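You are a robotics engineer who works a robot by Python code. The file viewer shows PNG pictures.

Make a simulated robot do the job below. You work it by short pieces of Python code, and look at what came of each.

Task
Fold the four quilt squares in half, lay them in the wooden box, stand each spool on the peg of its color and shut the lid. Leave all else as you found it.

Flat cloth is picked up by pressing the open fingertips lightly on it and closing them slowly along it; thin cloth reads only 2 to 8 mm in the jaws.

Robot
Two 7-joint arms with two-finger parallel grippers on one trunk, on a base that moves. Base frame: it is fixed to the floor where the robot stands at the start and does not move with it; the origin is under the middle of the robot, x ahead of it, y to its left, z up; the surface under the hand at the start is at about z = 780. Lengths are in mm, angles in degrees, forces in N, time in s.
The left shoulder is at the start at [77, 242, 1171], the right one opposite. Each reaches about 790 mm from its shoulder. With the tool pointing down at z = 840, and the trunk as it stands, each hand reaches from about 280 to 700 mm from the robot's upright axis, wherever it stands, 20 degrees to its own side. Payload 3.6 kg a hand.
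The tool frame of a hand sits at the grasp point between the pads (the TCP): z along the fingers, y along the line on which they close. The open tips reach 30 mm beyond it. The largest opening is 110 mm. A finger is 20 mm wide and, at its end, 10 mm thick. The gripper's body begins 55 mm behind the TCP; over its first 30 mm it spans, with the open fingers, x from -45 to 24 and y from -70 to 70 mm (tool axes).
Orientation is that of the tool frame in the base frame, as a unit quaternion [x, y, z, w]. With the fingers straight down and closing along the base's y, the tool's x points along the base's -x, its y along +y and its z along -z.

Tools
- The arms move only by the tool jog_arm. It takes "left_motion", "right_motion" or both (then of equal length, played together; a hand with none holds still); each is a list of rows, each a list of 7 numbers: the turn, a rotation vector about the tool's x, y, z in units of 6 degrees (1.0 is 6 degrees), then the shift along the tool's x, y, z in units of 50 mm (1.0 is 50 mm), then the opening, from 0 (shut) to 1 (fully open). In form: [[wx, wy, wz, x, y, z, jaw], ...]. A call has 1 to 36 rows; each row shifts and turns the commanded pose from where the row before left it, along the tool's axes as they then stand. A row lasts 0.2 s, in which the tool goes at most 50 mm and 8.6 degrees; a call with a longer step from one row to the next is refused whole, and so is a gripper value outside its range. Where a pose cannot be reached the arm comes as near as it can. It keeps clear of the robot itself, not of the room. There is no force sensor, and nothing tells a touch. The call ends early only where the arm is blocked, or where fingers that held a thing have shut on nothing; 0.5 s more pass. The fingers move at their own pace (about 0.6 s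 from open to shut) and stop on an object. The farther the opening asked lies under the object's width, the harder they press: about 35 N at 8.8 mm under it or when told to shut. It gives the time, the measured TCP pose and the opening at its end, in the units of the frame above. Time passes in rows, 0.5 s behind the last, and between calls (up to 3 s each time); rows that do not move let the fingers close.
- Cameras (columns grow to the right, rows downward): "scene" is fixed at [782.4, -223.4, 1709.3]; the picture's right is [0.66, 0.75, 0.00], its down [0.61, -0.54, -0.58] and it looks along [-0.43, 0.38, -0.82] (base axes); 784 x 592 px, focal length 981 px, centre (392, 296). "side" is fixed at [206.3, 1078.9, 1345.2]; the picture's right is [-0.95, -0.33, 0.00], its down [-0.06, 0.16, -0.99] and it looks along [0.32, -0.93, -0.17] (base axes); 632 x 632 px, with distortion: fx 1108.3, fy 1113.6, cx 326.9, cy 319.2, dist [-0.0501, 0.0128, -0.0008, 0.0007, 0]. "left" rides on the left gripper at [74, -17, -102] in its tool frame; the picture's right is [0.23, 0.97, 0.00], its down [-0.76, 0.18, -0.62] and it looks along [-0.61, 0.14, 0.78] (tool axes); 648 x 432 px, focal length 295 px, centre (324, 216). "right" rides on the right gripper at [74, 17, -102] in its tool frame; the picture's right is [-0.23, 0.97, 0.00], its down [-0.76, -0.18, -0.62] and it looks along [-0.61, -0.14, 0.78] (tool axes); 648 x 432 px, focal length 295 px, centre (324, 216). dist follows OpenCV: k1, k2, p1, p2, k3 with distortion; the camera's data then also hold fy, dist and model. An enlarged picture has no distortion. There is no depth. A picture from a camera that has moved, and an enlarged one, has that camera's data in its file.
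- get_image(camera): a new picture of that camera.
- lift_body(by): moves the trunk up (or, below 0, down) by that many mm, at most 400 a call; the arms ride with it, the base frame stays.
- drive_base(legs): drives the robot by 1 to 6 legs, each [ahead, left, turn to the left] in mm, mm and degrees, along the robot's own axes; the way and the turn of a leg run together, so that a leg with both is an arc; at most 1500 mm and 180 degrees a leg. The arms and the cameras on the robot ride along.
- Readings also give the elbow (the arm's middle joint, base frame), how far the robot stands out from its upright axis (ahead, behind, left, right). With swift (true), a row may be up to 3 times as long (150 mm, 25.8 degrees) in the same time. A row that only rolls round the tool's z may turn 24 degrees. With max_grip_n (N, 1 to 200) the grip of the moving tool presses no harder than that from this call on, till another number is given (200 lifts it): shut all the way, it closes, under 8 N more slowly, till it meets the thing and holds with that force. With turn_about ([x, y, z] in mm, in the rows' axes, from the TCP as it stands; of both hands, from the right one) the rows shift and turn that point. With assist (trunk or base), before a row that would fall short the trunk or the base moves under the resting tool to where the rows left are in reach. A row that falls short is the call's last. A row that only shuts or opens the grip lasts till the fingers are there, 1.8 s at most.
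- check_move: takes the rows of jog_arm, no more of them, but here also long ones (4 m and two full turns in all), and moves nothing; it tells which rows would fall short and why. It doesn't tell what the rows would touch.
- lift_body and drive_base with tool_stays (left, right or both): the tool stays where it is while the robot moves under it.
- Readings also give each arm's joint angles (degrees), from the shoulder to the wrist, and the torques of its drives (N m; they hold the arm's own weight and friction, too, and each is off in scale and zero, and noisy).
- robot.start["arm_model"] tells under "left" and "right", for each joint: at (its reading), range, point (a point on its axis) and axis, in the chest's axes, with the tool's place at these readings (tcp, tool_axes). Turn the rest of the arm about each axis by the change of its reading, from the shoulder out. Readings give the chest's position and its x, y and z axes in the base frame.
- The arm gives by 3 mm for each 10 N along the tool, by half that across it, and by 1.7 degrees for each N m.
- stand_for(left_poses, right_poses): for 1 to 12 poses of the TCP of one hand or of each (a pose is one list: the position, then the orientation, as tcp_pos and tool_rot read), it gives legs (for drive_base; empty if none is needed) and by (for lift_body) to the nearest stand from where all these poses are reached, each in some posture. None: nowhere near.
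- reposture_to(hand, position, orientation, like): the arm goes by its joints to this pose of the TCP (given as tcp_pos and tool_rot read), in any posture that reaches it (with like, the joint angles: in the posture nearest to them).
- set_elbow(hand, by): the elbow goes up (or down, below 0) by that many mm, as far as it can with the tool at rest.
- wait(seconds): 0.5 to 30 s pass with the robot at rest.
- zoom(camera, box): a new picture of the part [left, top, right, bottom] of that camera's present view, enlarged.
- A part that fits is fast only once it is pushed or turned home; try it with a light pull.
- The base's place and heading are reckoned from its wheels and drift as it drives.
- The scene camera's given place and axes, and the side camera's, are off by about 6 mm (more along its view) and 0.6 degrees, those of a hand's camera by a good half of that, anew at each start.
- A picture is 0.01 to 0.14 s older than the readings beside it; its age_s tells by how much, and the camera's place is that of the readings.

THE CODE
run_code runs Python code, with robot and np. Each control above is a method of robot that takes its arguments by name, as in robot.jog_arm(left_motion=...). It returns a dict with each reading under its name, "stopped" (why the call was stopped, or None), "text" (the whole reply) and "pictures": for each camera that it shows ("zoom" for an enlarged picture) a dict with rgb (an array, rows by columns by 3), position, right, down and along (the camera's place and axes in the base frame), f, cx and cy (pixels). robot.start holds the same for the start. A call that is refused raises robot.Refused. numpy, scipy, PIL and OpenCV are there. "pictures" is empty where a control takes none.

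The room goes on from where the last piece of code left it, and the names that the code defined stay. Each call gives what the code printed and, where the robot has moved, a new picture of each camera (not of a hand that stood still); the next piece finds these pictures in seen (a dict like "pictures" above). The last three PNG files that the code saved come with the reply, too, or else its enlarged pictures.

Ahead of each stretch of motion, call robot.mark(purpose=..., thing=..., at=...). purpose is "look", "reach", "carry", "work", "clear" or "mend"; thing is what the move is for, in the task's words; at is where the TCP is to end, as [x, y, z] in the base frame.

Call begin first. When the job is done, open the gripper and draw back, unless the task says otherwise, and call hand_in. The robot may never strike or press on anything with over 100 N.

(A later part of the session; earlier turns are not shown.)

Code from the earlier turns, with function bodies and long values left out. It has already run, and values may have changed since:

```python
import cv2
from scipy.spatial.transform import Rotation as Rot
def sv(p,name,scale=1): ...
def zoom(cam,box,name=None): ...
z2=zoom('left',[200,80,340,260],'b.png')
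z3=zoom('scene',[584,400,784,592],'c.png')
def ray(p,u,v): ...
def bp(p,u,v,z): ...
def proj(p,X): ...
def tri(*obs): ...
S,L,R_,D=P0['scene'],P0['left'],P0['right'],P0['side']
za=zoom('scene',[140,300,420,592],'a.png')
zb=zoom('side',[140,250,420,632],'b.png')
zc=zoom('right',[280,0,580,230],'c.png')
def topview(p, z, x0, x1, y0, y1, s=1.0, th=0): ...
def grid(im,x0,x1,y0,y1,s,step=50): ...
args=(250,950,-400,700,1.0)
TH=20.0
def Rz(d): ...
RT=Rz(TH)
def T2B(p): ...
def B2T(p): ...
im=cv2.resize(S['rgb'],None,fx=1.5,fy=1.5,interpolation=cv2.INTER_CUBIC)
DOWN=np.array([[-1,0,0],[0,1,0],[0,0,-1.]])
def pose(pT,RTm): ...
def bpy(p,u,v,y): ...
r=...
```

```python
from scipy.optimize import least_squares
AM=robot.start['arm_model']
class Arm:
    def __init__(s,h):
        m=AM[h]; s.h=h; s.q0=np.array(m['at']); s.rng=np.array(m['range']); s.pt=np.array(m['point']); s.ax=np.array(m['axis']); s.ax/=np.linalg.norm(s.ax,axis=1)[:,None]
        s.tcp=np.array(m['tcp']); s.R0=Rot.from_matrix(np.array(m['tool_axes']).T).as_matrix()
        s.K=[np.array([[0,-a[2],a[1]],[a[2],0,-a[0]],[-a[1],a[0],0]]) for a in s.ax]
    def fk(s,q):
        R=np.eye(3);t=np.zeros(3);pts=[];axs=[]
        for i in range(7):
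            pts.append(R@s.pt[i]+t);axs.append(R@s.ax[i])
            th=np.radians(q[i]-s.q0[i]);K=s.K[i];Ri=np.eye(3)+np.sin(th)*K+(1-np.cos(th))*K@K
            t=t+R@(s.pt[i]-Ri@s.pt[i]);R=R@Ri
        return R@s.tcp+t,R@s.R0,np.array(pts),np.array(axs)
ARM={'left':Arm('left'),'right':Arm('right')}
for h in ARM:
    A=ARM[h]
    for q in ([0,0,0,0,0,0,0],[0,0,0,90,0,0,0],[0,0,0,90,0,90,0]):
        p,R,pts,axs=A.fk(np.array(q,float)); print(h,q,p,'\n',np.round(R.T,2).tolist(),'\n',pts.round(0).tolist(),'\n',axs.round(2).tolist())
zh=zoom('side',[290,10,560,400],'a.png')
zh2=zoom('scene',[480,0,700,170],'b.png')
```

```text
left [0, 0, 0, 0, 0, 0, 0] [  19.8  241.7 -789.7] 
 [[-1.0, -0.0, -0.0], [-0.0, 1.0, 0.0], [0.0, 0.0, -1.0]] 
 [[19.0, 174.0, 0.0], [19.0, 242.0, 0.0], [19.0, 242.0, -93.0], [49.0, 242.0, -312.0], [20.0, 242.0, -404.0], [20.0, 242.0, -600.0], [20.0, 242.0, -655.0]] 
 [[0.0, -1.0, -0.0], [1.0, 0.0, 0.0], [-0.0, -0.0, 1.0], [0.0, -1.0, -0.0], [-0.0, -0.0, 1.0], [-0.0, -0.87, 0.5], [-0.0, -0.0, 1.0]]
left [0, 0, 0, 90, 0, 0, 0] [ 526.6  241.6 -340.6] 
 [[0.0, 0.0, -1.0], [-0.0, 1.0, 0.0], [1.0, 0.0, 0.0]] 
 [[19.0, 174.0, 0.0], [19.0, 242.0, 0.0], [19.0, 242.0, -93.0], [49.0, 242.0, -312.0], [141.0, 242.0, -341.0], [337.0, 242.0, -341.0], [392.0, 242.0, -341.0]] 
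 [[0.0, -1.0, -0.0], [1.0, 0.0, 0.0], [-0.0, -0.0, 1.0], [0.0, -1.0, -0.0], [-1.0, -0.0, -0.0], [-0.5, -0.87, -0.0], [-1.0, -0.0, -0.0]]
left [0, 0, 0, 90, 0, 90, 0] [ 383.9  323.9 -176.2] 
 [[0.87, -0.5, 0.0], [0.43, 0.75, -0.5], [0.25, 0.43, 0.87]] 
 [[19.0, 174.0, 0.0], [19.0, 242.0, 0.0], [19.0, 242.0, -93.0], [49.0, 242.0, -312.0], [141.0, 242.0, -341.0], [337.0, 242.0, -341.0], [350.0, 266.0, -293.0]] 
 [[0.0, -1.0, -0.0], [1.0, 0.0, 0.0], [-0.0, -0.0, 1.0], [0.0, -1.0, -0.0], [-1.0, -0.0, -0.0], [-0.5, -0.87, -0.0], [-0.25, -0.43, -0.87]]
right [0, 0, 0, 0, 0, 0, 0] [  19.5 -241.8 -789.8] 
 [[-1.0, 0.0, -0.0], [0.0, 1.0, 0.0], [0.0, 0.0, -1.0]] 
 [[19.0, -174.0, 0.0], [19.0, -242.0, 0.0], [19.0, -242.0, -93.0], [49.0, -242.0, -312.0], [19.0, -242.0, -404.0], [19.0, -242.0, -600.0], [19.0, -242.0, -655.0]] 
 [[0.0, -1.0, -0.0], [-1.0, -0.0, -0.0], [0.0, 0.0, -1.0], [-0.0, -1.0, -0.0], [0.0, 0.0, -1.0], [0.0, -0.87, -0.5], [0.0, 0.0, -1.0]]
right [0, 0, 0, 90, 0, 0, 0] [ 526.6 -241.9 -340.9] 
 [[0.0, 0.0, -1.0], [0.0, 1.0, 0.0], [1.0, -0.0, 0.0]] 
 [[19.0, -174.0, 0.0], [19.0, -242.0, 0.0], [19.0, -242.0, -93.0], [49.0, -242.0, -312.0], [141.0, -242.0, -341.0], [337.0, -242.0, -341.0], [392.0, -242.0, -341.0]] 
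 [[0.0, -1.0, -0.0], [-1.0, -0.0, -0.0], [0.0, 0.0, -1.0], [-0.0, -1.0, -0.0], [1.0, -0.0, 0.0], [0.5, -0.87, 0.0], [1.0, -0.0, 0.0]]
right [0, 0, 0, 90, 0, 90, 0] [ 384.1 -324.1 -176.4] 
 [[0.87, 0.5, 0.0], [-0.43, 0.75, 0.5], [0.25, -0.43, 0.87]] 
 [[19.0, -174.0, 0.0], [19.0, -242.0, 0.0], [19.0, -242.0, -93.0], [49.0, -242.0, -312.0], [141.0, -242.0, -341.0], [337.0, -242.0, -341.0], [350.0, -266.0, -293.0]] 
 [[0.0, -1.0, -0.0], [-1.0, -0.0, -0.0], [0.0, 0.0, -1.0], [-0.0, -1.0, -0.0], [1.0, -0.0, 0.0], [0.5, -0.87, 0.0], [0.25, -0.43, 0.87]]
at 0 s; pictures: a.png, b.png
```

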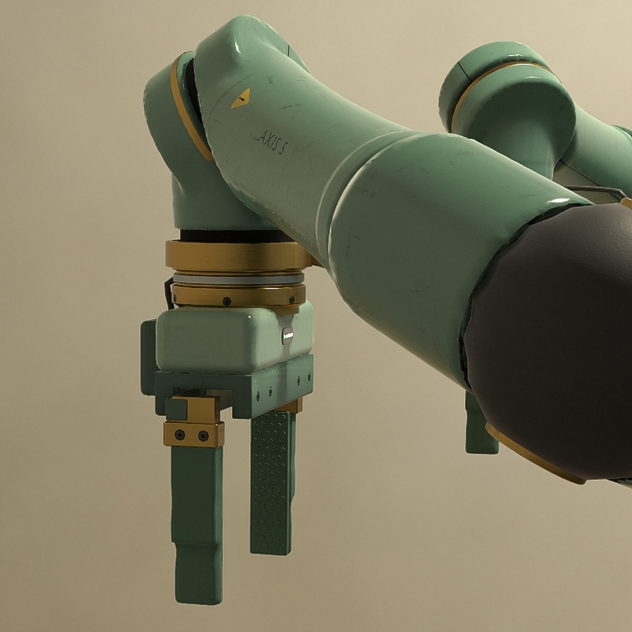

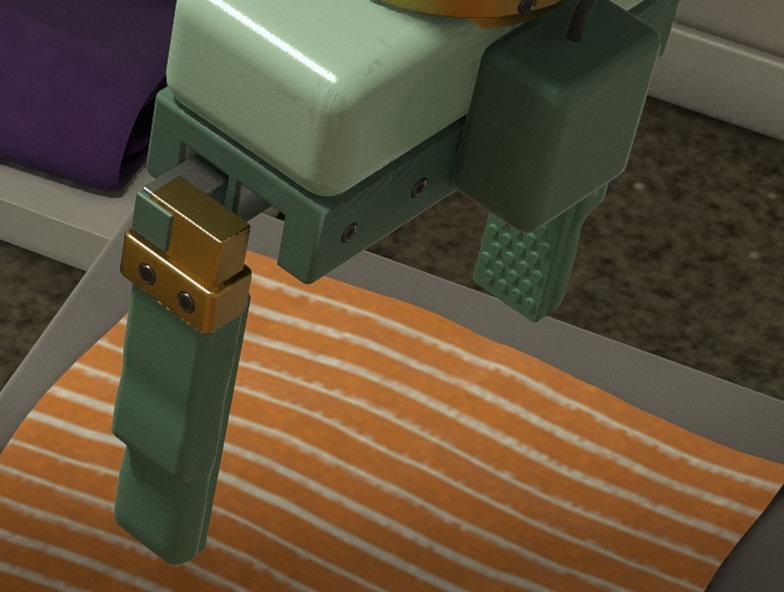

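```python
def rotm(w,th):
    K=np.array([[0,-w[2],w[1]],[w[2],0,-w[0]],[-w[1],w[0],0]]); return np.eye(3)+np.sin(th)*K+(1-np.cos(th))*K@K
def cr(a,b): return np.array([a[1]*b[2]-a[2]*b[1],a[2]*b[0]-a[0]*b[2],a[0]*b[1]-a[1]*b[0]])
def sp1(w,p,q):
    p=p-w*(w@p);q=q-w*(w@q); return np.arctan2(w@cr(p,q),p@q)
def solve3(R,w1,w2,w3):
    p=w3;q=R@w3;c=w1@w2
    al=(c*(w2@p)-w1@q)/(c*c-1);be=(c*(w1@q)-w2@p)/(c*c-1);x=cr(w1,w2)
    g2=(1-al*al-be*be-2*al*be*c)/(x@x)
    if g2<0: return []
    out=[]
    for g in (np.sqrt(g2),-np.sqrt(g2)):
        z=al*w1+be*w2+g*x; t2=sp1(w2,p,z);t1=sp1(w1,z,q)
        R3=(rotm(w1,t1)@rotm(w2,t2)).T@R; v=cr(w3,[1.,0.3,0]); t3=sp1(w3,v,R3@v)
        out.append(np.degrees([t1,t2,t3]))
    return out
for h,A in ARM.items():
    p,R,pts,axs=A.fk(np.zeros(7)); A.Z=(p,R,pts,axs)
    A.S=pts[1];A.E=pts[3];A.W=pts[5];A.LT=np.linalg.norm(p-pts[5])
    qs=np.radians(np.linspace(12,150,300)); A.dtab=(np.array([np.linalg.norm(A.E+rotm(axs[3],t)@(A.W-A.E)-A.S) for t in qs]),qs)
def ik_sw(h,p,R,psi):
    """chest frame; psi: elbow swivel, 0=down, + = outward, 90 = horizontal"""
    A=ARM[h];ax=A.Z[3];W=p-A.LT*R[:,2];d=np.linalg.norm(W-A.S)
    D_,qs=A.dtab
    if d>D_[0] or d<D_[-1]: return []
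    q4=np.interp(-d,-D_,qs);R4=rotm(ax[3],q4);W0=A.E+R4@(A.W-A.E)
    n0=(W0-A.S)/d;n0/=np.linalg.norm(n0);e0=A.E-A.S;e0=e0-n0*(n0@e0);e0/=np.linalg.norm(e0)
    n=(W-A.S)/d;dn=np.array([0,0,-1.]);dn=dn-n*(n@dn);dn/=np.linalg.norm(dn)
    e=rotm(n,np.radians(psi)*(1 if h=='left' else -1))@dn
    Rs=np.stack([n,e,cr(n,e)],1)@np.stack([n0,e0,cr(n0,e0)],1).T
    out=[]
    Rw=(Rs@R4).T@R@A.Z[1].T
    ws=solve3(Rw,ax[4],ax[5],ax[6])
    for a in solve3(Rs,ax[0],ax[1],ax[2]):
        for b in ws: out.append(np.r_[a,np.degrees(q4),b])
    return out
def margin(h,q):
    r=ARM[h].rng; return np.minimum(q-r[:,0],r[:,1]-q)
def swivel(h,q):
    A=ARM[h];_,_,pts,_=A.fk(q);n=pts[5]-A.S;n/=np.linalg.norm(n)
    return np.degrees(sp1(n,np.array([0,0,-1.]),pts[3]-A.S))*(1 if h=='left' else -1)
def chest(st,lift=0):
    # st=(a,b,heading rel. table) -> chest pose in table frame
    Rb=Rz(st[2]); return np.array([st[0],st[1],0])+Rb@np.array([56.5,0,1174.3+lift]), Rb@rotm([0,1,0],np.radians(9.17))
for h in ARM:
    A=ARM[h];p,R,_,_=A.fk(A.q0);ps=swivel(h,A.q0);print(h,ps,ik_sw(h,p,R,ps))
def tool(yaw=0,tilt=0,az=0):
    """table frame. yaw: turn from DOWN about up; then the wrist leans by tilt toward azimuth az"""
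    return rotm([-np.sin(np.radians(az)),np.cos(np.radians(az)),0],np.radians(tilt))@Rz(yaw)@DOWN
def options(h,st,p,R,lift=0,psis=range(0,150,10),mg=3):
    c,Rc=chest(st,lift);out=[]
    for ps in psis:
        for q in ik_sw(h,Rc.T@(np.array(p,float)-c),Rc.T@R,ps):
            if margin(h,q).min()>mg: out.append((ps,q))
    return out
def summ(h,st,p,R,lift=0):
    o=options(h,st,p,R,lift)
    s=''
    for sg in (-1,1):
        l=[(ps,q) for ps,q in o if q[5]*sg>0]
        if l:
            b=max(l,key=lambda x:np.delete(margin(h,x[1]),3).min())
            s+=f' j6{"+" if sg>0 else "-"}: psi {[x[0] for x in l]} best {b[0]} {b[1].round(0).astype(int).tolist()}\n'
    print(h,st,p,'\n'+s,end='')
st=(10,20,-25)
summ('left',st,[550,122,810],tool());summ('right',st,[345,122,810],tool())
st=(90,40,-30)
summ('left',st,[575,-145,830],tool(0,15,-90));summ('right',st,[375,-145,830],tool(0,15,-90))
st=(165,200,-25)
summ('left',st,[825,120,810],tool(0,15,180));summ('right',st,[635,120,810],tool(0,15,180))
st=(165,480,-25)
summ('left',st,[825,408,810],tool(0,15,180));summ('right',st,[635,408,810],tool(0,15,180))
```

```text
left 93.10201767875606 [array([ 133.7,   50.1,  -97.6,  101. ,  163.7, -131.8,  100.5]), array([ 133.7,   50.1,  -97.6,  101. , -112.6,  131.8, -175.9]), array([ -46.3,  129.9,   82.4,  101. ,  163.7, -131.8,  100.5]), array([ -46.3,  129.9,   82.4,  101. , -112.6,  131.8, -175.9])]
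right 102.27614619499897 [array([ 132.2,   36.7,  -87.5,  109.6,  167.8, -126.6,  121.2]), array([ 132.2,   36.7,  -87.5,  109.6, -101.9,  126.6, -148.5]), array([ -47.8,  143.3,   92.5,  109.6,  167.8, -126.6,  121.2]), array([ -47.8,  143.3,   92.5,  109.6, -101.9,  126.6, -148.5])]
left (10, 20, -25) [550, 122, 810] 
 j6-: psi [20, 30, 40, 50, 60, 70, 80, 90, 100, 110, 120, 140] best 80 [55, 58, -65, 104, 96, -99, 98]
 j6+: psi [20, 30, 70, 80, 90, 100, 110, 120, 140] best 100 [85, 60, -104, 104, -127, 79, -129]
right (10, 20, -25) [345, 122, 810] 
left (90, 40, -30) [575, -145, 830] 
 j6-: psi [40, 50, 60, 70, 80, 90, 100, 110, 120, 130, 140] best 90 [82, 10, -94, 69, 114, -114, 128]
 j6+: psi [50, 80, 90, 100, 110, 120, 130, 140] best 100 [88, 10, -103, 69, -129, 106, -122]
right (90, 40, -30) [375, -145, 830] 
 j6-: psi [30, 40, 50, 60, 70, 80, 90, 100, 110, 120, 130, 140] best 80 [70, 25, -90, 114, 96, -92, 85]
 j6+: psi [30, 60, 70, 80, 90, 100, 110, 120, 130, 140] best 100 [88, 23, -109, 114, -123, 71, -136]
left (165, 200, -25) [825, 120, 810] 
 j6-: psi [0, 10, 20, 30, 40, 50, 60, 70, 80, 90, 100, 110, 120, 130, 140] best 90 [81, 24, -91, 62, 87, -81, 93]
 j6+: psi [70, 80, 90, 100, 110, 120, 130, 140] best 100 [86, 23, -102, 62, -129, 75, -129]
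right (165, 200, -25) [635, 120, 810] 
 j6-: psi [20, 30, 40, 50, 60, 70, 80, 90, 100, 110, 120, 130] best 80 [73, -7, -92, 73, 79, -91, 86]
 j6+: psi [80, 90, 100, 110, 120, 130] best 90 [79, -8, -99, 73, -146, 84, -141]
left (165, 480, -25) [825, 408, 810] 
 j6-: psi [0, 10, 20, 30, 40, 50, 60, 70, 80, 90, 100, 110, 120, 130, 140] best 90 [80, 25, -91, 64, 87, -81, 93]
 j6+: psi [70, 80, 90, 100, 110, 120, 130, 140] best 100 [86, 25, -102, 64, -130, 75, -129]
right (165, 480, -25) [635, 408, 810] 
 j6-: psi [20, 30, 40, 50, 60, 70, 80, 90, 100, 110, 120, 130] best 80 [73, -9, -92, 72, 79, -91, 87]
 j6+: psi [80, 90, 100, 110, 120, 130] best 90 [79, -9, -100, 72, -146, 84, -141]
at 0 s; pictures: none, as the robot has not moved
```

```python
def armpts(h,q,c,Rc):
    p,R,pts,axs=ARM[h].fk(q); return c+Rc@p,Rc@R,c+pts@Rc.T,axs@Rc.T
c0=np.array(robot.start['chest position']);Rc0=np.array(robot.start['chest axes']).T
im=zh['rgb'].copy()
def circ(im,p,X,r,col):
    q=proj(p,X);w=(np.array(X)-p['position'])@p['along'];cv2.circle(im,(int(q[0]),int(q[1])),max(1,int(r*p['f']/w)),col,1)
for h in ARM:
    p,R,pts,axs=armpts(h,ARM[h].q0,c0,Rc0)
    print(h,p,pts[3],pts[5],axs[5])
    circ(im,zh,pts[5],40,(255,0,0));circ(im,zh,pts[3],60,(255,0,0));circ(im,zh,pts[4],50,(255,0,0))
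    circ(im,zh,pts[5]+axs[5]*50,35,(255,255,0));circ(im,zh,pts[5]-axs[5]*50,35,(0,255,255))
    p=np.array(robot.start[h+'_tcp_pos'])
    for s_ in (-1,1):
        for x in (-10,10):
            for y in (55,65): circ(im,zh,p+R@[x,s_*y,30],1,(255,0,0))
sv(im,'a.png')
print('lid TL',tri((S,773,286),(zb,122,108)))
zl=zoom('scene',[620,260,784,500],'b.png')
im=cv2.resize(S['rgb'],None,fx=1.5,fy=1.5,interpolation=cv2.INTER_CUBIC)
for z,x0,r,c in [(790,-20,125,(255,0,0)),(900,0,150,(255,255,0)),(1000,10,165,(0,255,255))]:
    pts=np.array([proj(S,[x0+r*np.cos(t),3+r*np.sin(t),z])*1.5 for t in np.linspace(0,6.283,90)]).astype(np.int32)
    cv2.polylines(im,[pts],True,c,1)
sv(im[:700,:600],'c.png')
```

```text
left [ 450.3  259.5 1187.5] [ 262.2  462.4 1294.4] [ 450.5  258.9 1377.5] [-0.9  0.2  0.5]
right [ 387.9 -138.8 1199.9] [ 300.6 -404.8 1318.4] [ 388.1 -138.3 1389.8] [-0.5  0.7 -0.5]
lid TL (array([ 661.8,  215.5, 1182.6]), [4.3, 4.3])
at 0 s; pictures: a.png, b.png, c.png
```

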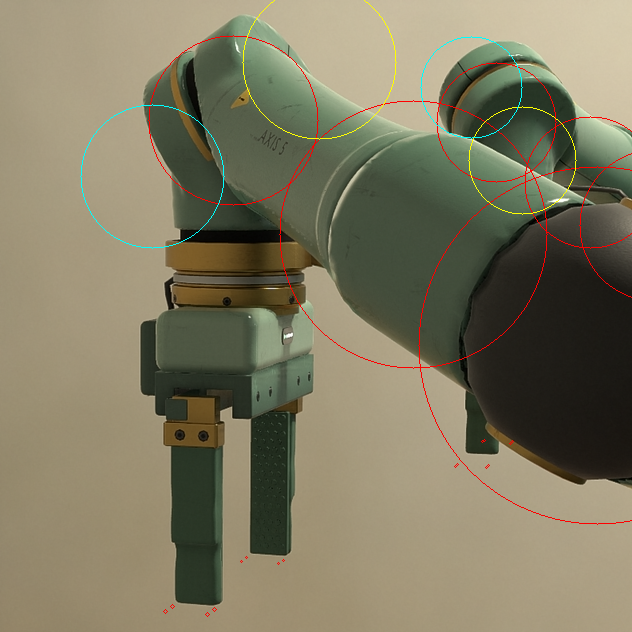

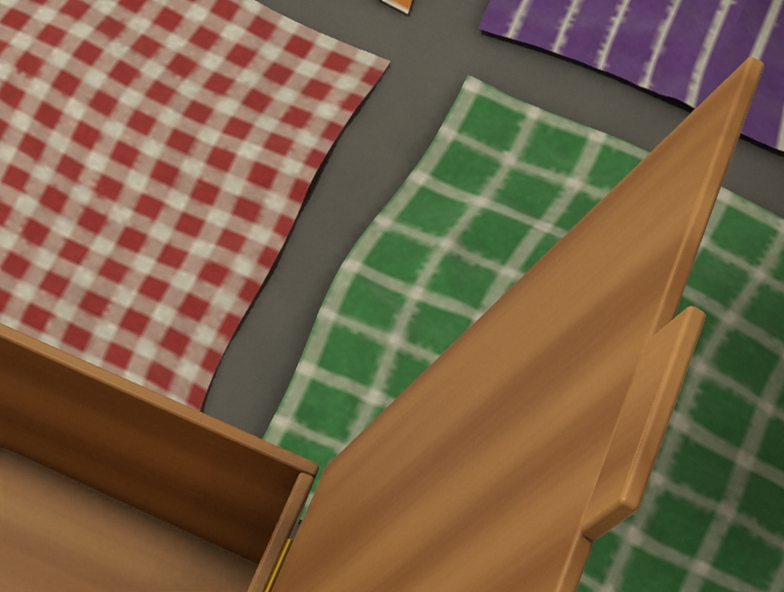

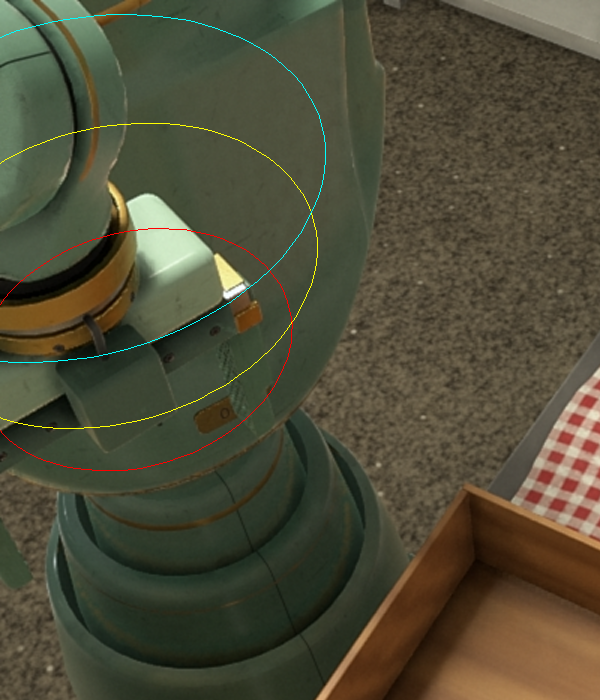

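```python
LID_H=np.array([634.,0,874.]); lid_dir=np.array([695-634.,0,1182-874.]); LID_L=np.linalg.norm(lid_dir); lid_dir/=LID_L
def box_sdf(P,lo,hi):
    lo=np.array(lo,float);hi=np.array(hi,float);d=np.maximum(lo-P,P-hi)
    return np.linalg.norm(np.maximum(d,0),axis=-1)+np.minimum(d.max(-1),0)
def env_sdf(P,table=True):
    n=np.array([lid_dir[2],0,-lid_dir[0]]);Q=P-LID_H;Ql=np.stack([Q@lid_dir,P[:,1],Q@n],1)
    d={'lid':np.minimum(box_sdf(Ql,[0,-285,-3],[LID_L,-20,10]),box_sdf(Ql,[0,-195,0],[LID_L+28,-110,10])),
       'box':np.min([box_sdf(P,[320,-30,780],[631,-21,873]),box_sdf(P,[320,-284,780],[631,-275,873]),box_sdf(P,[320,-284,780],[329,-21,873]),box_sdf(P,[622,-284,780],[631,-21,873]),box_sdf(P,[320,-284,780],[631,-205,826])],0),
       'wall':885-P[:,0],'wood':box_sdf(P,[-300,-1200,700],[885,-322,850])}
    if table: d['table']=box_sdf(P,[300,-315,700],[885,557,780])
    return d
def hand_sph(h,w=40):
    s=[]
    for y in np.linspace(-48,48,7):
        for x in (-14,14):
            for z in (-65,-80,-95): s.append([x,y,z,11])
    for y in (-9,9):
        for z in (-70,-90): s.append([-35,y,z,11])
    s.append([74,-17 if h=='left' else 17,-102,18]); s.append([48,-10 if h=='left' else 10,-105,14])
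    for z in (-125,-150): s.append([0,0,z,36])
    s.append([0,0,-190,50])
    for sg in(-1,1):
        for z in (-50,-35,-20,-5): 
            for x in(-4,4): s.append([x,sg*(w/2+7),z,7.5])
        for z in (8,24): 
            for x in(-5,5): s.append([x,sg*(w/2+5),z,5.5])
    return np.array(s,float)
_hs={}
def spheres(h,q,c,Rc,w=40):
    p,R,pts,axs=armpts(h,q,c,Rc)
    if (h,w) not in _hs: _hs[h,w]=hand_sph(h,w)
    H=_hs[h,w]; Ph=p+H[:,:3]@R.T
    E=pts[4]+axs[4]*(92 if h=='left' else 92); 
    t=np.linspace(0,1,7)[:,None]
    F=pts[5]+(E-pts[5])*t; U=pts[1]+(pts[3]-pts[1])*t[2:]
    return np.vstack([Ph,F,U]),np.r_[H[:,3],[45,42,42,44,46,50,55],[58]*5],len(H)
def trunk_sdf(P,st,lift=0):
    Q=(P-np.array([st[0],st[1],lift]))@Rz(st[2])
    xf=np.interp(Q[:,2],[740,780,900,1000,1100,1250,1350],[85,102,132,160,180,170,60]);hw=np.interp(Q[:,2],[740,780,900,1100],[120,140,180,180]);r=80
    d=np.stack([Q[:,0]-(xf-r),np.abs(Q[:,1])-(hw-r)],1)
    return np.linalg.norm(np.maximum(d,0),axis=1)+np.minimum(d.max(1),0)-r
def clear(h,q,st,lift=0,w=40,detail=False):
    c,Rc=chest(st,lift);P,r,n=spheres(h,q,c,Rc,w)
    d=env_sdf(P);out={k:(v-r).min() for k,v in d.items() if k!='table'}
    out['table']=(d['table']-r)[r>10].min()
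    out['trunk']=(trunk_sdf(P[:-4],st,lift)-r[:-4]).min()
    return out if detail else min(out.values())
BR={'left':-1,'right':1}
def best(h,st,p,R,lift=0,w=40,br=None,psis=range(30,140,10),cap=30):
    br=BR[h] if br is None else br;b=(-99,None,None);n=0
    for ps,q in options(h,st,p,R,lift,psis):
        if br and q[5]*br<0: continue
        m=margin(h,q);m[3]=min(m[3],(q[3]-25)*0.7)
        sc=min(m.min()*1.5,clear(h,q,st,lift,w),cap)
        if sc>5:n+=1
        if sc>b[0]: b=(sc,ps,q)
    return b+(n,)
def amax(hd):
    t=np.radians(abs(hd)); return 300-20-(22*np.cos(t)+60*np.sin(t)+80)
def search(poses,As,Bs,Hs,lift=0):
    res=[]
    for hd in Hs:
        for a in As:
            if a>amax(hd): continue
            for b in Bs:
                sc=99;nn=99
                for h,p,R in poses:
                    s_=best(h,(a,b,hd),p,R,lift);sc=min(sc,s_[0]);nn=min(nn,s_[3])
                    if sc<5:break
                if sc>=5: res.append((round(sc),nn,a,b,hd))
    return sorted(res,reverse=True)
import time;t0=time.time()
boxB=[('left',[575,-145,835],tool(0,10,-90)),('right',[375,-145,835],tool(0,10,-90)),('right',[375,-45,915],tool()),('left',[575,-45,915],tool())]
boxA=[('left',[375,-145,835],tool(0,10,-90)),('right',[575,-145,835],tool(0,10,-90)),('left',[375,-45,915],tool()),('right',[575,-45,915],tool())]
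g=(range(0,180,50),range(-50,250,50),range(-50,31,20))
print('boxB',search(boxB,*g));print('boxA',search(boxA,*g));print(time.time()-t0)
```

```text
boxB [(12, 6, 150, 100, -30), (12, 6, 100, 100, -30), (12, 6, 100, 50, -30), (12, 6, 50, 100, -30), (12, 5, 100, -50, -10), (12, 5, 50, 50, -30), (11, 4, 100, 150, -50), (11, 3, 100, 200, -50), (11, 3, 50, 200, -50), (10, 6, 50, -50, -10), (9, 4, 0, 50, -30)]
boxA [(10, 5, 100, -50, -10)]
1.0984289646148682
at 0 s; pictures: none, as the robot has not moved
```

```python
g=(range(0,180,25),range(-50,601,50),range(-40,31,10))
SQ={'red':(447,122),'orange':(450,407),'green':(729,120),'purple':(733,408)}
for n,(a,b) in SQ.items():
    for tl in ((0,) if a<600 else (0,15)):
        pa=[('left',[a+95,b,810],tool(0,tl,180)),('right',[a-95,b,810],tool(0,tl,180))]
        print(n,tl,'along a',search(pa,*g)[:14])
    pb=[('left',[a,b+95,810],tool(90)),('right',[a,b-95,810],tool(90))]
    print(n,'along b +90',search(pb,*g)[:14])
    pb=[('left',[a,b+95,810],tool(-90)),('right',[a,b-95,810],tool(-90))]
    print(n,'along b -90',search(pb,*g)[:14])
```

```text
red 0 along a [(30, 8, 75, 400, -40), (30, 8, 50, 350, -30), (30, 8, 25, 350, -30), (30, 7, 125, 400, -40), (30, 7, 125, 350, -40), (30, 7, 125, 300, -30), (30, 7, 100, 400, -40), (30, 7, 100, 350, -30), (30, 7, 100, 350, -40), (30, 7, 100, 300, -30), (30, 7, 75, 350, -30), (30, 7, 75, 350, -40), (30, 7, 75, 300, -30), (30, 7, 50, 400, -40)]
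red along b +90 [(23, 9, 125, 350, -30), (23, 9, 100, 350, -20), (23, 9, 100, 300, -30), (23, 9, 75, 300, -20), (23, 9, 50, 250, -10), (23, 9, 50, 200, -20), (23, 9, 25, 250, 0), (23, 9, 25, 200, -10), (23, 9, 25, 150, -10), (23, 8, 150, 400, -30), (23, 8, 150, 350, -30), (23, 8, 150, 300, -30), (23, 8, 125, 500, -40), (23, 8, 125, 450, -40)]
red along b -90 []
orange 0 along a [(30, 8, 50, 600, -30), (30, 7, 125, 600, -30), (30, 7, 125, 600, -40), (30, 7, 125, 550, -30), (30, 7, 100, 600, -30), (30, 7, 100, 550, -20), (30, 7, 75, 600, -30), (30, 7, 75, 550, -20), (30, 7, 50, 550, -20), (30, 7, 25, 600, -30), (30, 7, 25, 550, -20), (30, 7, 0, 600, -30), (29, 8, 0, 550, -20), (29, 7, 100, 550, -30)]
orange along b +90 [(30, 9, 100, 600, -20), (30, 9, 100, 600, -30), (30, 9, 75, 550, -20), (30, 9, 50, 550, -10), (30, 9, 50, 500, -20), (30, 9, 25, 450, -10), (30, 8, 150, 600, -30), (30, 8, 125, 600, -20), (30, 8, 125, 600, -30), (30, 8, 100, 550, -20), (30, 8, 75, 600, -20), (30, 8, 75, 600, -30), (30, 8, 75, 550, -10), (30, 8, 75, 500, -10)]
orange along b -90 [(30, 9, 100, 600, -20), (30, 9, 100, 600, -30), (30, 9, 75, 550, -20), (30, 9, 50, 550, -10), (30, 9, 50, 500, -20), (30, 9, 25, 500, 0), (30, 9, 25, 450, -10), (30, 9, 25, 200, 20), (30, 9, 0, 400, 10), (30, 9, 0, 350, 10), (30, 9, 0, 300, 10), (30, 9, 0, 250, 20), (30, 8, 150, 600, -30), (30, 8, 125, 600, -20)]
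green 0 along a []
green 15 along a [(13, 4, 175, 50, 0), (11, 6, 150, 300, -30), (10, 5, 150, 200, -20)]
green along b +90 []
green along b -90 []
purple 0 along a []
purple 15 along a [(13, 5, 175, 350, 0), (12, 5, 150, 500, -20), (7, 4, 150, 400, -10)]
purple along b +90 [(24, 7, 150, 400, 0), (21, 7, 175, 350, 0), (21, 5, 175, 400, 0), (20, 7, 150, 450, 0), (20, 7, 150, 300, 10), (18, 8, 150, 350, 0), (18, 8, 150, 250, 10), (18, 8, 125, 400, 0), (18, 3, 175, 450, 0), (15, 7, 150, 350, 10), (12, 2, 150, 550, -10), (12, 2, 150, 500, -10), (11, 3, 175, 500, 0), (10, 8, 125, 450, 0)]
purple along b -90 [(30, 8, 175, 450, 0), (30, 8, 175, 400, 0), (30, 7, 150, 400, 0), (25, 7, 175, 350, 0), (23, 7, 150, 450, 0), (21, 8, 150, 550, -10), (20, 7, 150, 300, 10), (19, 8, 150, 500, -10), (18, 8, 150, 350, 0), (18, 8, 150, 250, 10), (18, 8, 125, 400, 0), (15, 8, 175, 500, 0), (15, 7, 150, 350, 10), (10, 8, 150, 450, -10)]
at 0 s; pictures: none, as the robot has not moved
```

```python
def pbb(n,yaw=90,d=95,tl=0):
    a,b=SQ[n];return [('left',[a,b+d,810],tool(yaw,tl,180)),('right',[a,b-d,810],tool(yaw,tl,180))]
def paa(n,tl=0,d=95):
    a,b=SQ[n];return [('left',[a+d,b,810],tool(0,tl,180)),('right',[a-d,b,810],tool(0,tl,180))]
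g=(range(0,180,25),range(-25,176,25),range(-40,-9,5))
print('red b',search(pbb('red')+boxB,*g))
print('red a',search(paa('red')+boxB,*g))
g=(range(50,180,25),range(100,451,25),range(-40,21,10))
print('or b',sorted([r for r in search(pbb('orange'),*g) if r[0]>15],key=lambda r:r[3]+4*r[4])[:20])
print('or a',sorted([r for r in search(paa('orange'),*g) if r[0]>15],key=lambda r:r[3]+4*r[4])[:20])
for tl in (15,25):
    print('gr a',tl,search(paa('green',tl,85),*g)[:20])
for st in [(100,100,-30),(125,100,-30),(75,75,-25)]:
  for h,p,R in pbb('red')+boxB:
    sc,ps,q,n=best(h,st,p,R); print(st,h,p,round(sc),ps,q,n,{k:round(v) for k,v in clear(h,q,st,detail=True).items()} if q is not None else '')
```

```text
red b [(5, 1, 100, 50, -20)]
red a []
or b [(19, 4, 50, 125, 20), (17, 3, 75, 125, 20), (22, 3, 50, 150, 20), (16, 1, 75, 150, 20), (21, 4, 50, 175, 20), (20, 4, 50, 200, 20), (19, 6, 75, 325, -10), (17, 6, 50, 325, -10), (17, 5, 100, 325, -10), (17, 4, 100, 300, 0), (19, 4, 50, 225, 20), (25, 6, 75, 350, -10), (23, 6, 50, 350, -10), (18, 6, 100, 350, -10), (18, 7, 50, 400, -20), (18, 6, 75, 400, -20), (21, 4, 100, 325, 0), (19, 6, 75, 325, 0), (17, 3, 125, 325, 0), (16, 4, 50, 250, 20)]
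or a [(18, 5, 75, 250, 20), (16, 6, 50, 250, 20), (18, 5, 50, 300, 10), (16, 5, 50, 350, 0), (20, 5, 100, 275, 20), (17, 7, 75, 275, 20), (16, 4, 125, 275, 20), (24, 7, 50, 325, 10), (22, 7, 75, 325, 10), (19, 5, 100, 325, 10), (23, 7, 50, 375, 0), (21, 6, 75, 375, 0), (19, 6, 100, 375, 0), (20, 6, 125, 300, 20), (16, 7, 100, 300, 20), (22, 6, 50, 425, -10), (22, 5, 75, 425, -10), (20, 5, 100, 425, -10), (24, 7, 100, 350, 10), (22, 7, 75, 350, 10)]
gr a 15 [(15, 6, 150, 225, -20), (13, 6, 150, 150, -10), (10, 5, 150, 125, -10), (8, 4, 150, 300, -30), (8, 4, 150, 200, -20), (7, 5, 175, 100, 0)]
gr a 25 [(22, 5, 150, 250, -20), (19, 6, 150, 325, -30), (19, 5, 150, 225, -20), (18, 6, 175, 100, 0), (18, 5, 150, 175, -10), (18, 4, 150, 150, -10), (15, 6, 150, 300, -30), (15, 5, 125, 225, -20), (14, 5, 125, 150, -10), (12, 4, 150, 200, -20), (12, 3, 150, 125, -10), (11, 5, 150, 275, -20), (10, 3, 125, 125, -10), (9, 6, 175, 125, 0), (9, 4, 150, 275, -30), (8, 5, 150, 100, 0), (8, 4, 125, 300, -30), (8, 3, 125, 200, -20), (6, 5, 150, 200, -10), (6, 5, 125, 250, -20)]
(100, 100, -30) left [447, 217, 810] -99 None None 0 
(100, 100, -30) right [447, 27, 810] 1 90 [  78.3   -7.5 -102.3   88.5 -140.1   96.7  130.6] 0 {'lid': 129, 'box': 23, 'wall': 379, 'wood': 169, 'table': 84, 'trunk': 1}
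(100, 100, -30) left [575, -145, 835] 15 80 [  78.8    1.1  -84.3   57.3  107.1 -114.3  124.1] 9 {'lid': 15, 'box': 21, 'wall': 260, 'wood': 114, 'table': 100, 'trunk': 16}
(100, 100, -30) right [375, -145, 835] 25 90 [  79.3   32.5  -97.4  117.  -133.3   87.6 -149.6] 7 {'lid': 212, 'box': 25, 'wall': 460, 'wood': 114, 'table': 100, 'trunk': 62}
(100, 100, -30) right [375, -45, 915] 12 130 [ 119.3    0.7 -119.3  119.8 -102.6   65.1 -115.6] 6 {'lid': 227, 'box': 12, 'wall': 460, 'wood': 250, 'table': 189, 'trunk': 20}
(100, 100, -30) left [575, -45, 915] 12 60 [  66.3   23.8  -58.6   99.2  115.8 -140.4  146.4] 9 {'lid': 31, 'box': 12, 'wall': 245, 'wood': 250, 'table': 176, 'trunk': 49}
(125, 100, -30) left [447, 217, 810] -99 None None 0 
(125, 100, -30) right [447, 27, 810] 4 90 [  78.1   -5.6 -103.4   94.7 -141.8   97.6  134.8] 0 {'lid': 129, 'box': 23, 'wall': 379, 'wood': 163, 'table': 84, 'trunk': 4}
(125, 100, -30) left [575, -145, 835] 15 80 [  78.     1.7  -85.    63.   108.  -115.6  129.9] 9 {'lid': 15, 'box': 21, 'wall': 248, 'wood': 114, 'table': 100, 'trunk': 17}
(125, 100, -30) right [375, -145, 835] 25 90 [  78.6   35.5  -98.3  122.3 -135.7   87.9 -147.1] 7 {'lid': 212, 'box': 25, 'wall': 460, 'wood': 114, 'table': 100, 'trunk': 66}
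(125, 100, -30) right [375, -45, 915] 12 130 [ 119.9    1.4 -119.3  125.2 -105.5   64.6 -109.9] 6 {'lid': 227, 'box': 12, 'wall': 459, 'wood': 250, 'table': 189, 'trunk': 21}
(125, 100, -30) left [575, -45, 915] 12 60 [  65.2   23.2  -59.4  103.6  117.8 -142.7  152.7] 9 {'lid': 31, 'box': 12, 'wall': 223, 'wood': 250, 'table': 170, 'trunk': 48}
(75, 75, -25) left [447, 217, 810] 8 40 [  -6.6   34.9   -6.4  138.4   92.5 -146.  -154.7] 10 {'lid': 218, 'box': 151, 'wall': 379, 'wood': 451, 'table': 58, 'trunk': 62}
(75, 75, -25) right [447, 27, 810] 0 90 [  78.6   -8.1 -101.3   84.1 -138.8   96.1  131.8] 0 {'lid': 129, 'box': 23, 'wall': 379, 'wood': 170, 'table': 84, 'trunk': 0}
(75, 75, -25) left [575, -145, 835] 10 100 [  87.4   -4.  -102.1   49.4  117.7 -100.9  111.4] 6 {'lid': 15, 'box': 21, 'wall': 260, 'wood': 114, 'table': 100, 'trunk': 10}
(75, 75, -25) right [375, -145, 835] 25 80 [  69.7   32.6  -86.4  116.6 -142.1   97.8 -152. ] 7 {'lid': 212, 'box': 25, 'wall': 460, 'wood': 114, 'table': 100, 'trunk': 60}
(75, 75, -25) right [375, -45, 915] 12 130 [ 119.     0.3 -119.3  116.8 -101.1   65.4 -113.6] 6 {'lid': 227, 'box': 12, 'wall': 460, 'wood': 250, 'table': 189, 'trunk': 19}
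(75, 75, -25) left [575, -45, 915] 12 50 [  62.2   16.9  -50.1   93.1  115.9 -151.6  143.4] 9 {'lid': 31, 'box': 12, 'wall': 260, 'wood': 250, 'table': 152, 'trunk': 38}
at 0 s; pictures: none, as the robot has not moved
```

```python
def sf(ps,name=''):
    kw={}
    for h,p,R in ps: kw.setdefault(h+'_poses',[]).append(pose(p,R))
    r=robot.stand_for(**kw)
    if r.get('legs') is None: print(name,None);return
    x=np.array([2.1,3.3,0]);hd=0
    for l in r['legs']: x=x+Rz(hd)@[l[0],l[1],0];hd+=l[2]
    print(name,r['legs'],'by',r['by'],'-> T',B2T(x)[:2],hd-20)
sf(boxB,'boxB');sf(boxA,'boxA')
for n in SQ:
    for tl in (0,15,25): sf(paa(n,tl),n+' a %d'%tl)
    for tl in (0,15): sf(pbb(n,90,95,tl),n+' b %d'%tl)
print('shelf',[B2T(bp(S,u,v,0)) for u,v in [(260,5),(400,38),(505,72)]])
print('base outline',[bp(S,u,v,z) for u,v,z in [(55,540,60),(60,490,150),(100,580,60)]])
zc2=zoom('right',[270,0,370,70],'a.png')
zs2=zoom('scene',[0,380,280,592],'b.png')
```

```text
boxB [[0.0, 0.0, -15.0]] by -100.0 -> T [3.1 2.4] -35.0
boxA [[75.0, 150.0, 0.0]] by -100.0 -> T [124.9 117.7] -20.0
red a 0 [[75.0, 75.0, 0.0]] by 0.0 -> T [99.2 47.2] -20.0
red a 15 [[0.0, 75.0, 0.0]] by 0.0 -> T [28.8 72.9] -20.0
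red a 25 [[0.0, 75.0, 0.0]] by 0.0 -> T [28.8 72.9] -20.0
red b 0 [[75.0, 75.0, 0.0]] by 0.0 -> T [99.2 47.2] -20.0
red b 15 [[0.0, 75.0, 0.0]] by 0.0 -> T [28.8 72.9] -20.0
orange a 0 [[-75.0, 375.0, 0.0]] by 0.0 -> T [ 60.9 380.4] -20.0
orange a 15 [[-75.0, 375.0, 0.0]] by 0.0 -> T [ 60.9 380.4] -20.0
orange a 25 [[-150.0, 300.0, 0.0]] by -100.0 -> T [-35.2 335.6] -20.0
orange b 0 [[75.0, 225.0, 0.0], [0.0, 0.0, 15.0]] by 0.0 -> T [150.5 188.2] -5.0
orange b 15 [[0.0, 225.0, 0.0], [0.0, 0.0, 15.0]] by 0.0 -> T [ 80.1 213.8] -5.0
green a 0 [[150.0, 225.0, 0.0]] by 0.0 -> T [221.  162.5] -20.0
green a 15 [[150.0, 225.0, 0.0]] by 0.0 -> T [221.  162.5] -20.0
green a 25 [[150.0, 225.0, 0.0]] by 0.0 -> T [221.  162.5] -20.0
green b 0 [[150.0, 225.0, 0.0], [0.0, 0.0, 15.0]] by 0.0 -> T [221.  162.5] -5.0
green b 15 [[150.0, 225.0, 0.0], [0.0, 0.0, 15.0]] by 0.0 -> T [221.  162.5] -5.0
purple a 0 [[300.0, 900.0, 0.0], [0.0, 0.0, -30.0]] by 0.0 -> T [592.8 745.5] -50.0
purple a 15 [[300.0, 900.0, 0.0], [0.0, 0.0, -30.0]] by 0.0 -> T [592.8 745.5] -50.0
purple a 25 [[0.0, 900.0, 0.0], [0.0, 0.0, -30.0]] by -200.0 -> T [310.9 848.1] -50.0
purple b 0 [[225.0, 975.0, 0.0], [0.0, 0.0, -15.0]] by -100.0 -> T [548.  841.6] -35.0
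purple b 15 [[0.0, 300.0, 0.0], [0.0, 0.0, 30.0]] by -100.0 -> T [105.7 284.3] 10.0
shelf [array([-686.3, 1263.3,    0. ]), array([-290.7, 1324.7,    0. ]), array([   5.7, 1336.8,    0. ])]
base outline [array([ -90.3, -237.1,   60. ]), array([-115.2, -184. ,  150. ]), array([  23.4, -216.3,   60. ])]
at 0 s; pictures: scene, side, a.png, b.png
```

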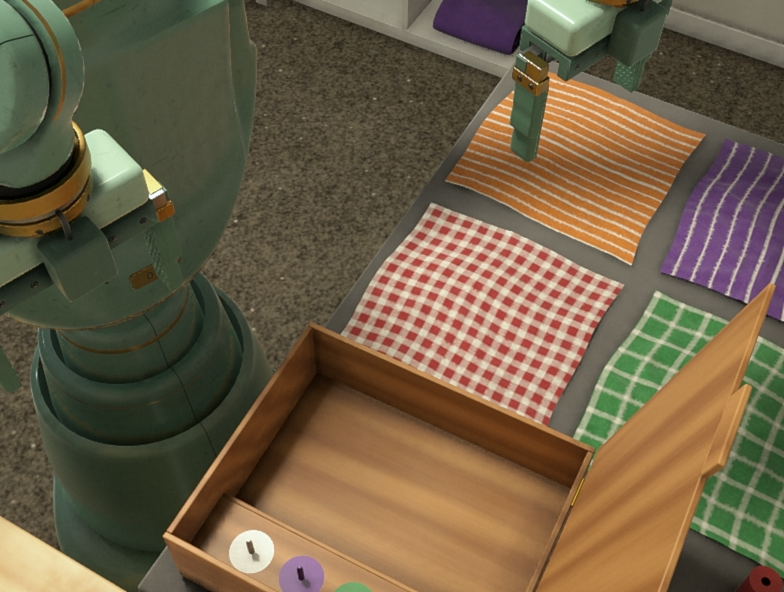

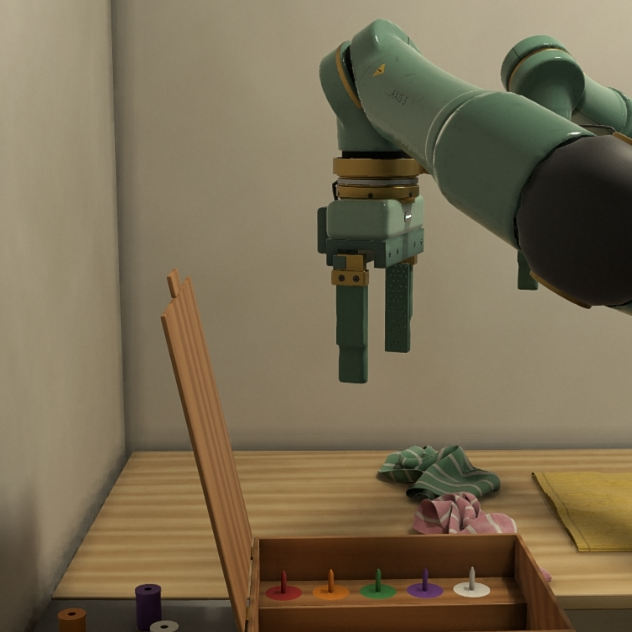

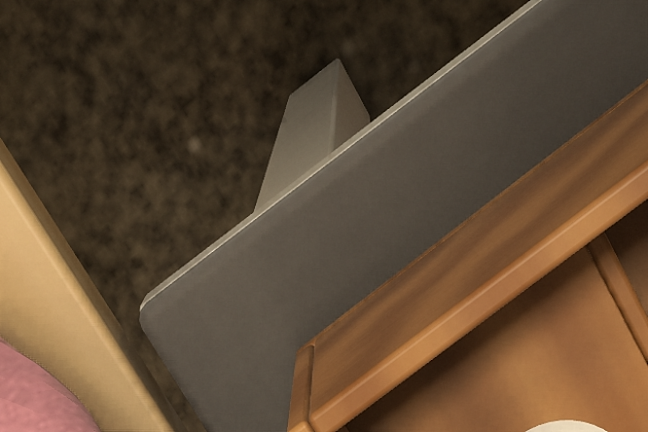

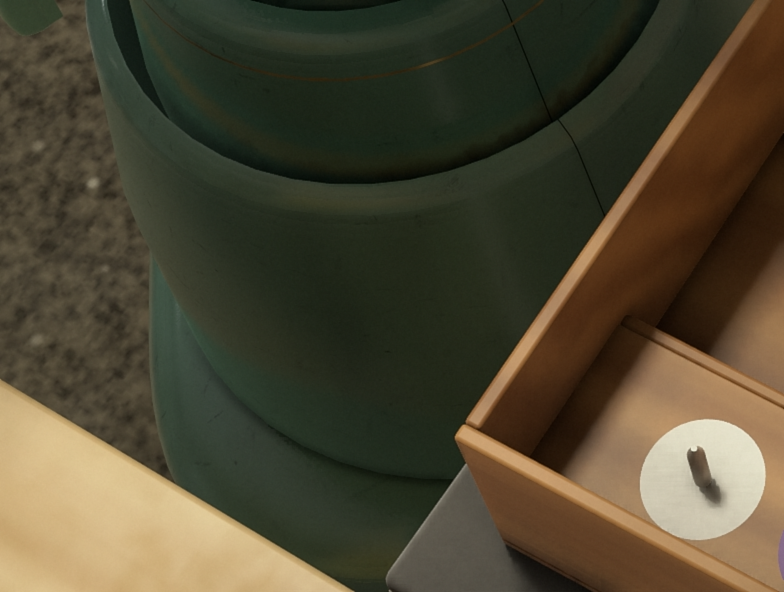

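```python
print('leg foot',[B2T(bp(zc2,u,v,0)) for u,v in [(338,59),(290,94),(369,118)]], 'table corner',B2T(bp(zc2,140,308,780)))
from scipy.spatial.transform import Slerp
from scipy.interpolate import PchipInterpolator, CubicSpline
ST=dict(robot.start)   # latest readings
def upd(r):
    for k,v in r.items():
        if k not in('pictures','text','stopped'): ST[k]=v
    if r.get('stopped'): print('STOPPED:',r['stopped'])
    return r
def meas(h):
    return B2T(ST[h+'_tcp_pos']),RT.T@Rot.from_quat(ST[h+'_tool_rot']).as_matrix()
CMD={h:meas(h)+(110.,) for h in ARM}
def resync(h=None):
    for k in ([h] if h else ARM): CMD[k]=meas(k)+(CMD[k][2],)
def stance():
    x,y,hd=ST['robot x, y, heading'];p=B2T([x,y,0]);return (p[0],p[1],hd-TH)
def curchest(): return B2T(ST['chest position']),RT.T@np.array(ST['chest axes']).T
def rows_from(h,seq):
    p,R,w=CMD[h];rows=[]
    for p2,R2,w2 in seq:
        rv=np.degrees(Rot.from_matrix(R.T@R2).as_rotvec())/6;t=R.T@(np.array(p2,float)-p)/50
        rows.append([float(x) for x in (*rv,*t,np.clip(w2/110,0,1))]);p,R=np.array(p2,float),R2
    return rows
def dense(h,way,blend=40,start=None):
    """way: list of (p,R,w). returns densely sampled smooth path and its cost length"""
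    way=[start or CMD[h]]+list(way);P=[];Q=[];W=[]
    for (p0,R0,w0),(p1,R1,w1) in zip(way[:-1],way[1:]):
        p0=np.array(p0,float);p1=np.array(p1,float);rv=Rot.from_matrix(R0.T@R1).as_rotvec()
        n=max(2,int(max(np.linalg.norm(p1-p0),np.degrees(np.linalg.norm(rv))*5.6)/1.0))
        t=np.arange(n)/n;P.append(p0+t[:,None]*(p1-p0));Q.append((Rot.from_matrix(R0)*Rot.from_rotvec(t[:,None]*rv)).as_quat());W.append(w0+t*(w1-w0))
    P=np.vstack(P+[np.array(way[-1][0],float)[None]]);Q=np.vstack(Q+[Rot.from_matrix(way[-1][1]).as_quat()[None]]);W=np.r_[np.concatenate(W),way[-1][2]]
    for i in range(1,len(Q)):
        if Q[i]@Q[i-1]<0:Q[i]=-Q[i]
    X=np.c_[P,Q,W];N=len(X);Y=X.copy();cs=np.vstack([np.zeros(8),np.cumsum(X,0)])
    for i in range(N):
        k=min(blend,i,N-1-i);Y[i]=(cs[i+k+1]-cs[i-k])/(2*k+1)
    return Y
def sample(Y,n,ease=(1,1)):
    v=np.ones(n)
    for e,idx in zip(ease,(np.arange(n),np.arange(n)[::-1])):
        if e: v=np.minimum(v,np.minimum(1,(idx+0.7)/(1.5*e+0.7)))
    s=np.cumsum(v)/v.sum()*(len(Y)-1);out=[]
    for x in s:
        i=min(int(x),len(Y)-2);y=Y[i]+(x-i)*(Y[i+1]-Y[i]);out.append((y[:3],Rot.from_quat(y[3:7]).as_matrix(),y[7]))
    return out
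def plan(ways,speed=200,blend=40,ease=(1,1),n=None):
    Ys={h:dense(h,w,blend) for h,w in ways.items()}
    L_=max(len(Y) for Y in Ys.values())
    if n is None: n=max(1,int(np.ceil(L_/(speed*0.2)+0.55*sum(ease))))
    while True:
        seqs={h:sample(Y,n,ease) for h,Y in Ys.items()}
        rows={h:np.array(rows_from(h,s)) for h,s in seqs.items()}
        if all(np.linalg.norm(r[:,:3],axis=1).max()<1.42 and np.linalg.norm(r[:,3:6],axis=1).max()<0.99 for r in rows.values()): return seqs
        n+=1
def check(seqs):
    r=robot.check_move(**{h+'_motion':rows_from(h,s) for h,s in seqs.items()});return r['text']
print(check(plan({'left':[([542,122,810],tool(),40)],'right':[([352,122,900],tool(),40),([352,122,810],tool(),40)]})))
print(check(plan({'left':[([575,-45,915],tool(),40),([575,-145,835],tool(0,10,-90),40)],'right':[([375,-45,915],tool(),40),([375,-145,835],tool(0,10,-90),40)]})))
print(check(plan({'left':[([352,122,810],tool(),40)],'right':[([542,122,900],tool(),40),([542,122,810],tool(),40)]})))
print(check(plan({'left':[([375,-45,915],tool(),40),([375,-145,835],tool(0,10,-90),40)],'right':[([575,-45,915],tool(),40),([575,-145,835],tool(0,10,-90),40)]})))
for b in (0,40,80,120): print(b,check(plan({'right':[([352,b,810],tool(),40)]})))
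```

```text
leg foot [array([ 316.2, -274.3,    0. ]), array([ 315.2, -307.5,    0. ]), array([ 350.5, -274.4,    0. ])] table corner [ 295.7 -313.3  780. ]
right hand would fall short: row 12, 13, 14 (row 12: joint 2 at its end (1 is at the shoulder); short by 17.0 mm and 1.0 degrees; no clear posture reaches the last pose from here; it does with the base 71.0 mm ahead and 71.0 to the left; it does with the tool turned by [14.0, 5.0, 0.0] degrees about the base axes; with assist the robot looks for a place from which the rows are in reach)
every row is in reach
right hand would fall short: row 11, 12, 13, 14, 15 (row 11: joint 2 at its end (1 is at the shoulder); short by 23.0 mm and 1.0 degrees; no clear posture reaches the last pose from here; it does with the base 141.0 mm ahead and 141.0 to the left; with assist the robot looks for a place from which the rows are in reach)
right hand would fall short: row 11, 12, 15 (row 11: joint 2, 7 at its end (1 is at the shoulder); short by 5.0 mm and 0.0 degrees; the last pose is in reach with the trunk moved by -100.0 mm; with assist the robot looks for a place from which the rows are in reach)
0 every row is in reach
40 every row is in reach
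80 every row is in reach
120 right hand would fall short: row 13, 14, 15 (row 13: joint 2 at its end (1 is at the shoulder); short by 7.0 mm and 0.0 degrees; no clear posture reaches the last pose from here; it does with the base 71.0 mm ahead and 71.0 to the left; it does with the tool turned by [14.0, 5.0, 0.0] degrees about the base axes; with assist the robot looks for a place from which the rows are in reach)
at 0 s; pictures: scene, side
```

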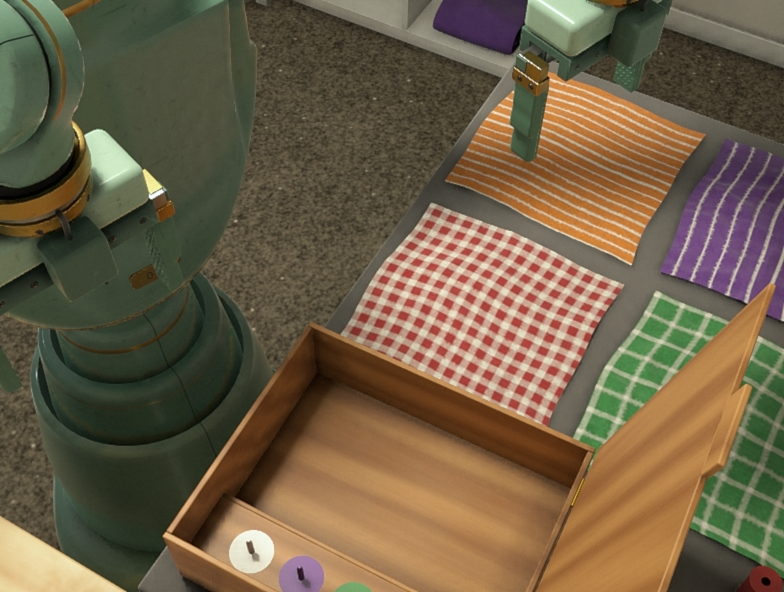

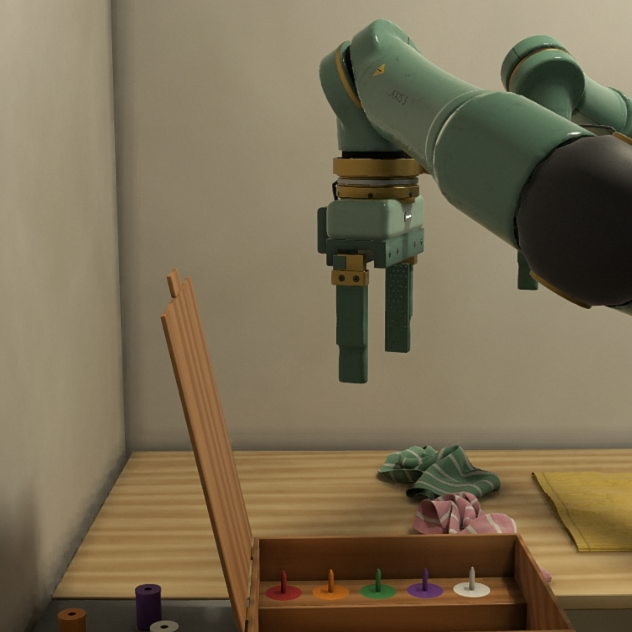

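```python
def clear(h,q,st,lift=0,w=40,detail=False):
    c,Rc=chest(st,lift);P,r,n=spheres(h,q,c,Rc,w)
    d=env_sdf(P);out={k:(v-r).min() for k,v in d.items() if k!='table'}
    out['table']=(d['table']-r)[r>10].min()
    out['trunk']=(trunk_sdf(P[:-5],st,lift)-r[:-5]).min()+10
    return out if detail else min(out.values())
def legclear(a,b):
    P=np.array([[a,b,100.]]);return min(box_sdf(P,[316,517,0],[351,551,700])[0],box_sdf(P,[316,-308,0],[351,-274,700])[0])-270
def search(poses,As,Bs,Hs,lift=0):
    res=[]
    for hd in Hs:
        for a in As:
            if a>amax(hd): continue
            for b in Bs:
                if legclear(a,b)<15: continue
                sc=99;nn=99
                for h,p,R in poses:
                    s_=best(h,(a,b,hd),p,R,lift);sc=min(sc,s_[0]);nn=min(nn,s_[3])
                    if sc<5:break
                if sc>=5: res.append((round(sc),nn,a,b,hd))
    return sorted(res,reverse=True)
boxB=[('left',[570,-145,835],tool(0,10,-90)),('right',[380,-145,835],tool(0,10,-90)),('right',[380,-60,925],tool()),('left',[570,-60,925],tool())]
print('red a',search(paa('red')+boxB,range(0,180,20),range(-20,200,20),range(-45,-4,5))[:25])
g=(range(0,190,20),range(100,451,20),range(-40,21,5))
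print('or a',search(paa('orange'),*g)[:25])
for tl in (0,15,25):
    print('gr a',tl,search(paa('green',tl,90),*g)[:15])
    print('pu a',tl,search(paa('purple',tl,90),*g)[:15])
```

```text
red a [(15, 5, 100, 180, -40), (14, 5, 100, 160, -35), (14, 4, 80, 180, -40), (14, 3, 80, 100, -25), (13, 3, 80, 120, -30), (12, 4, 80, 140, -35), (12, 4, 80, 80, -20), (11, 5, 100, 140, -30), (11, 3, 100, 180, -45), (11, 3, 80, 40, -15), (11, 3, 60, 120, -30), (11, 2, 100, 20, -10), (10, 5, 80, 160, -35), (10, 4, 100, 120, -25), (10, 3, 80, 160, -40), (10, 3, 80, 60, -20), (10, 3, 60, 140, -35), (10, 3, 60, 40, -15), (10, 2, 100, 40, -15), (9, 5, 120, 180, -35), (9, 3, 100, 60, -15), (9, 3, 60, 60, -20), (9, 2, 80, 180, -45), (8, 4, 80, 20, -10), (8, 3, 80, 80, -25)]
or a [(30, 8, 100, 240, 20), (30, 8, 80, 280, 10), (30, 8, 80, 260, 15), (30, 8, 80, 240, 20), (30, 8, 80, 220, 20), (30, 8, 60, 300, 10), (30, 8, 60, 300, 5), (30, 8, 60, 280, 15), (30, 8, 60, 280, 10), (30, 8, 60, 260, 20), (30, 8, 60, 260, 15), (30, 8, 60, 240, 20), (30, 8, 60, 240, 15), (30, 8, 60, 220, 20), (30, 8, 40, 300, 15), (30, 8, 40, 300, 10), (30, 8, 40, 300, 5), (30, 8, 40, 280, 15), (30, 8, 40, 280, 10), (30, 8, 40, 260, 20), (30, 8, 40, 260, 15), (30, 8, 40, 240, 20), (30, 8, 40, 240, 15), (30, 8, 40, 220, 20), (30, 8, 40, 200, 20)]
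gr a 0 [(9, 6, 160, 120, -15), (6, 3, 160, 100, -15)]
pu a 0 []
gr a 15 [(27, 6, 160, 160, -15), (25, 6, 160, 120, -10), (24, 6, 160, 140, -15), (24, 6, 160, 100, -10), (23, 6, 140, 180, -20), (22, 6, 160, 180, -15), (22, 6, 140, 220, -25), (22, 6, 140, 140, -15), (21, 6, 160, 120, -15), (19, 7, 140, 260, -30), (19, 6, 160, 140, -10), (18, 6, 140, 240, -25), (18, 6, 140, 200, -20), (18, 6, 140, 160, -20), (18, 6, 140, 120, -15)]
pu a 15 [(8, 5, 160, 240, 5), (8, 3, 160, 260, 0), (5, 1, 160, 220, 5)]
gr a 25 [(29, 5, 160, 180, -15), (29, 4, 160, 200, -15), (28, 6, 140, 280, -30), (28, 5, 160, 160, -10), (28, 5, 160, 140, -10), (27, 6, 160, 100, -5), (27, 6, 140, 160, -15), (27, 5, 160, 160, -15), (27, 5, 140, 240, -25), (27, 5, 140, 200, -20), (26, 7, 140, 120, -10), (26, 6, 160, 120, -5), (26, 6, 160, 120, -10), (25, 6, 140, 180, -15), (25, 5, 140, 260, -25)]
pu a 25 [(18, 7, 160, 260, 5), (15, 7, 160, 220, 10), (13, 6, 140, 280, 0), (12, 7, 160, 240, 10), (12, 7, 140, 260, 5), (12, 5, 160, 240, 5), (11, 4, 140, 240, 5), (10, 4, 120, 280, 0), (9, 7, 160, 260, 10), (9, 4, 160, 200, 10), (8, 6, 140, 280, 5), (8, 3, 160, 260, 0), (8, 2, 140, 260, 0), (7, 2, 160, 220, 5), (7, 2, 120, 300, -5)]
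at 0 s; pictures: none, as the robot has not moved
```

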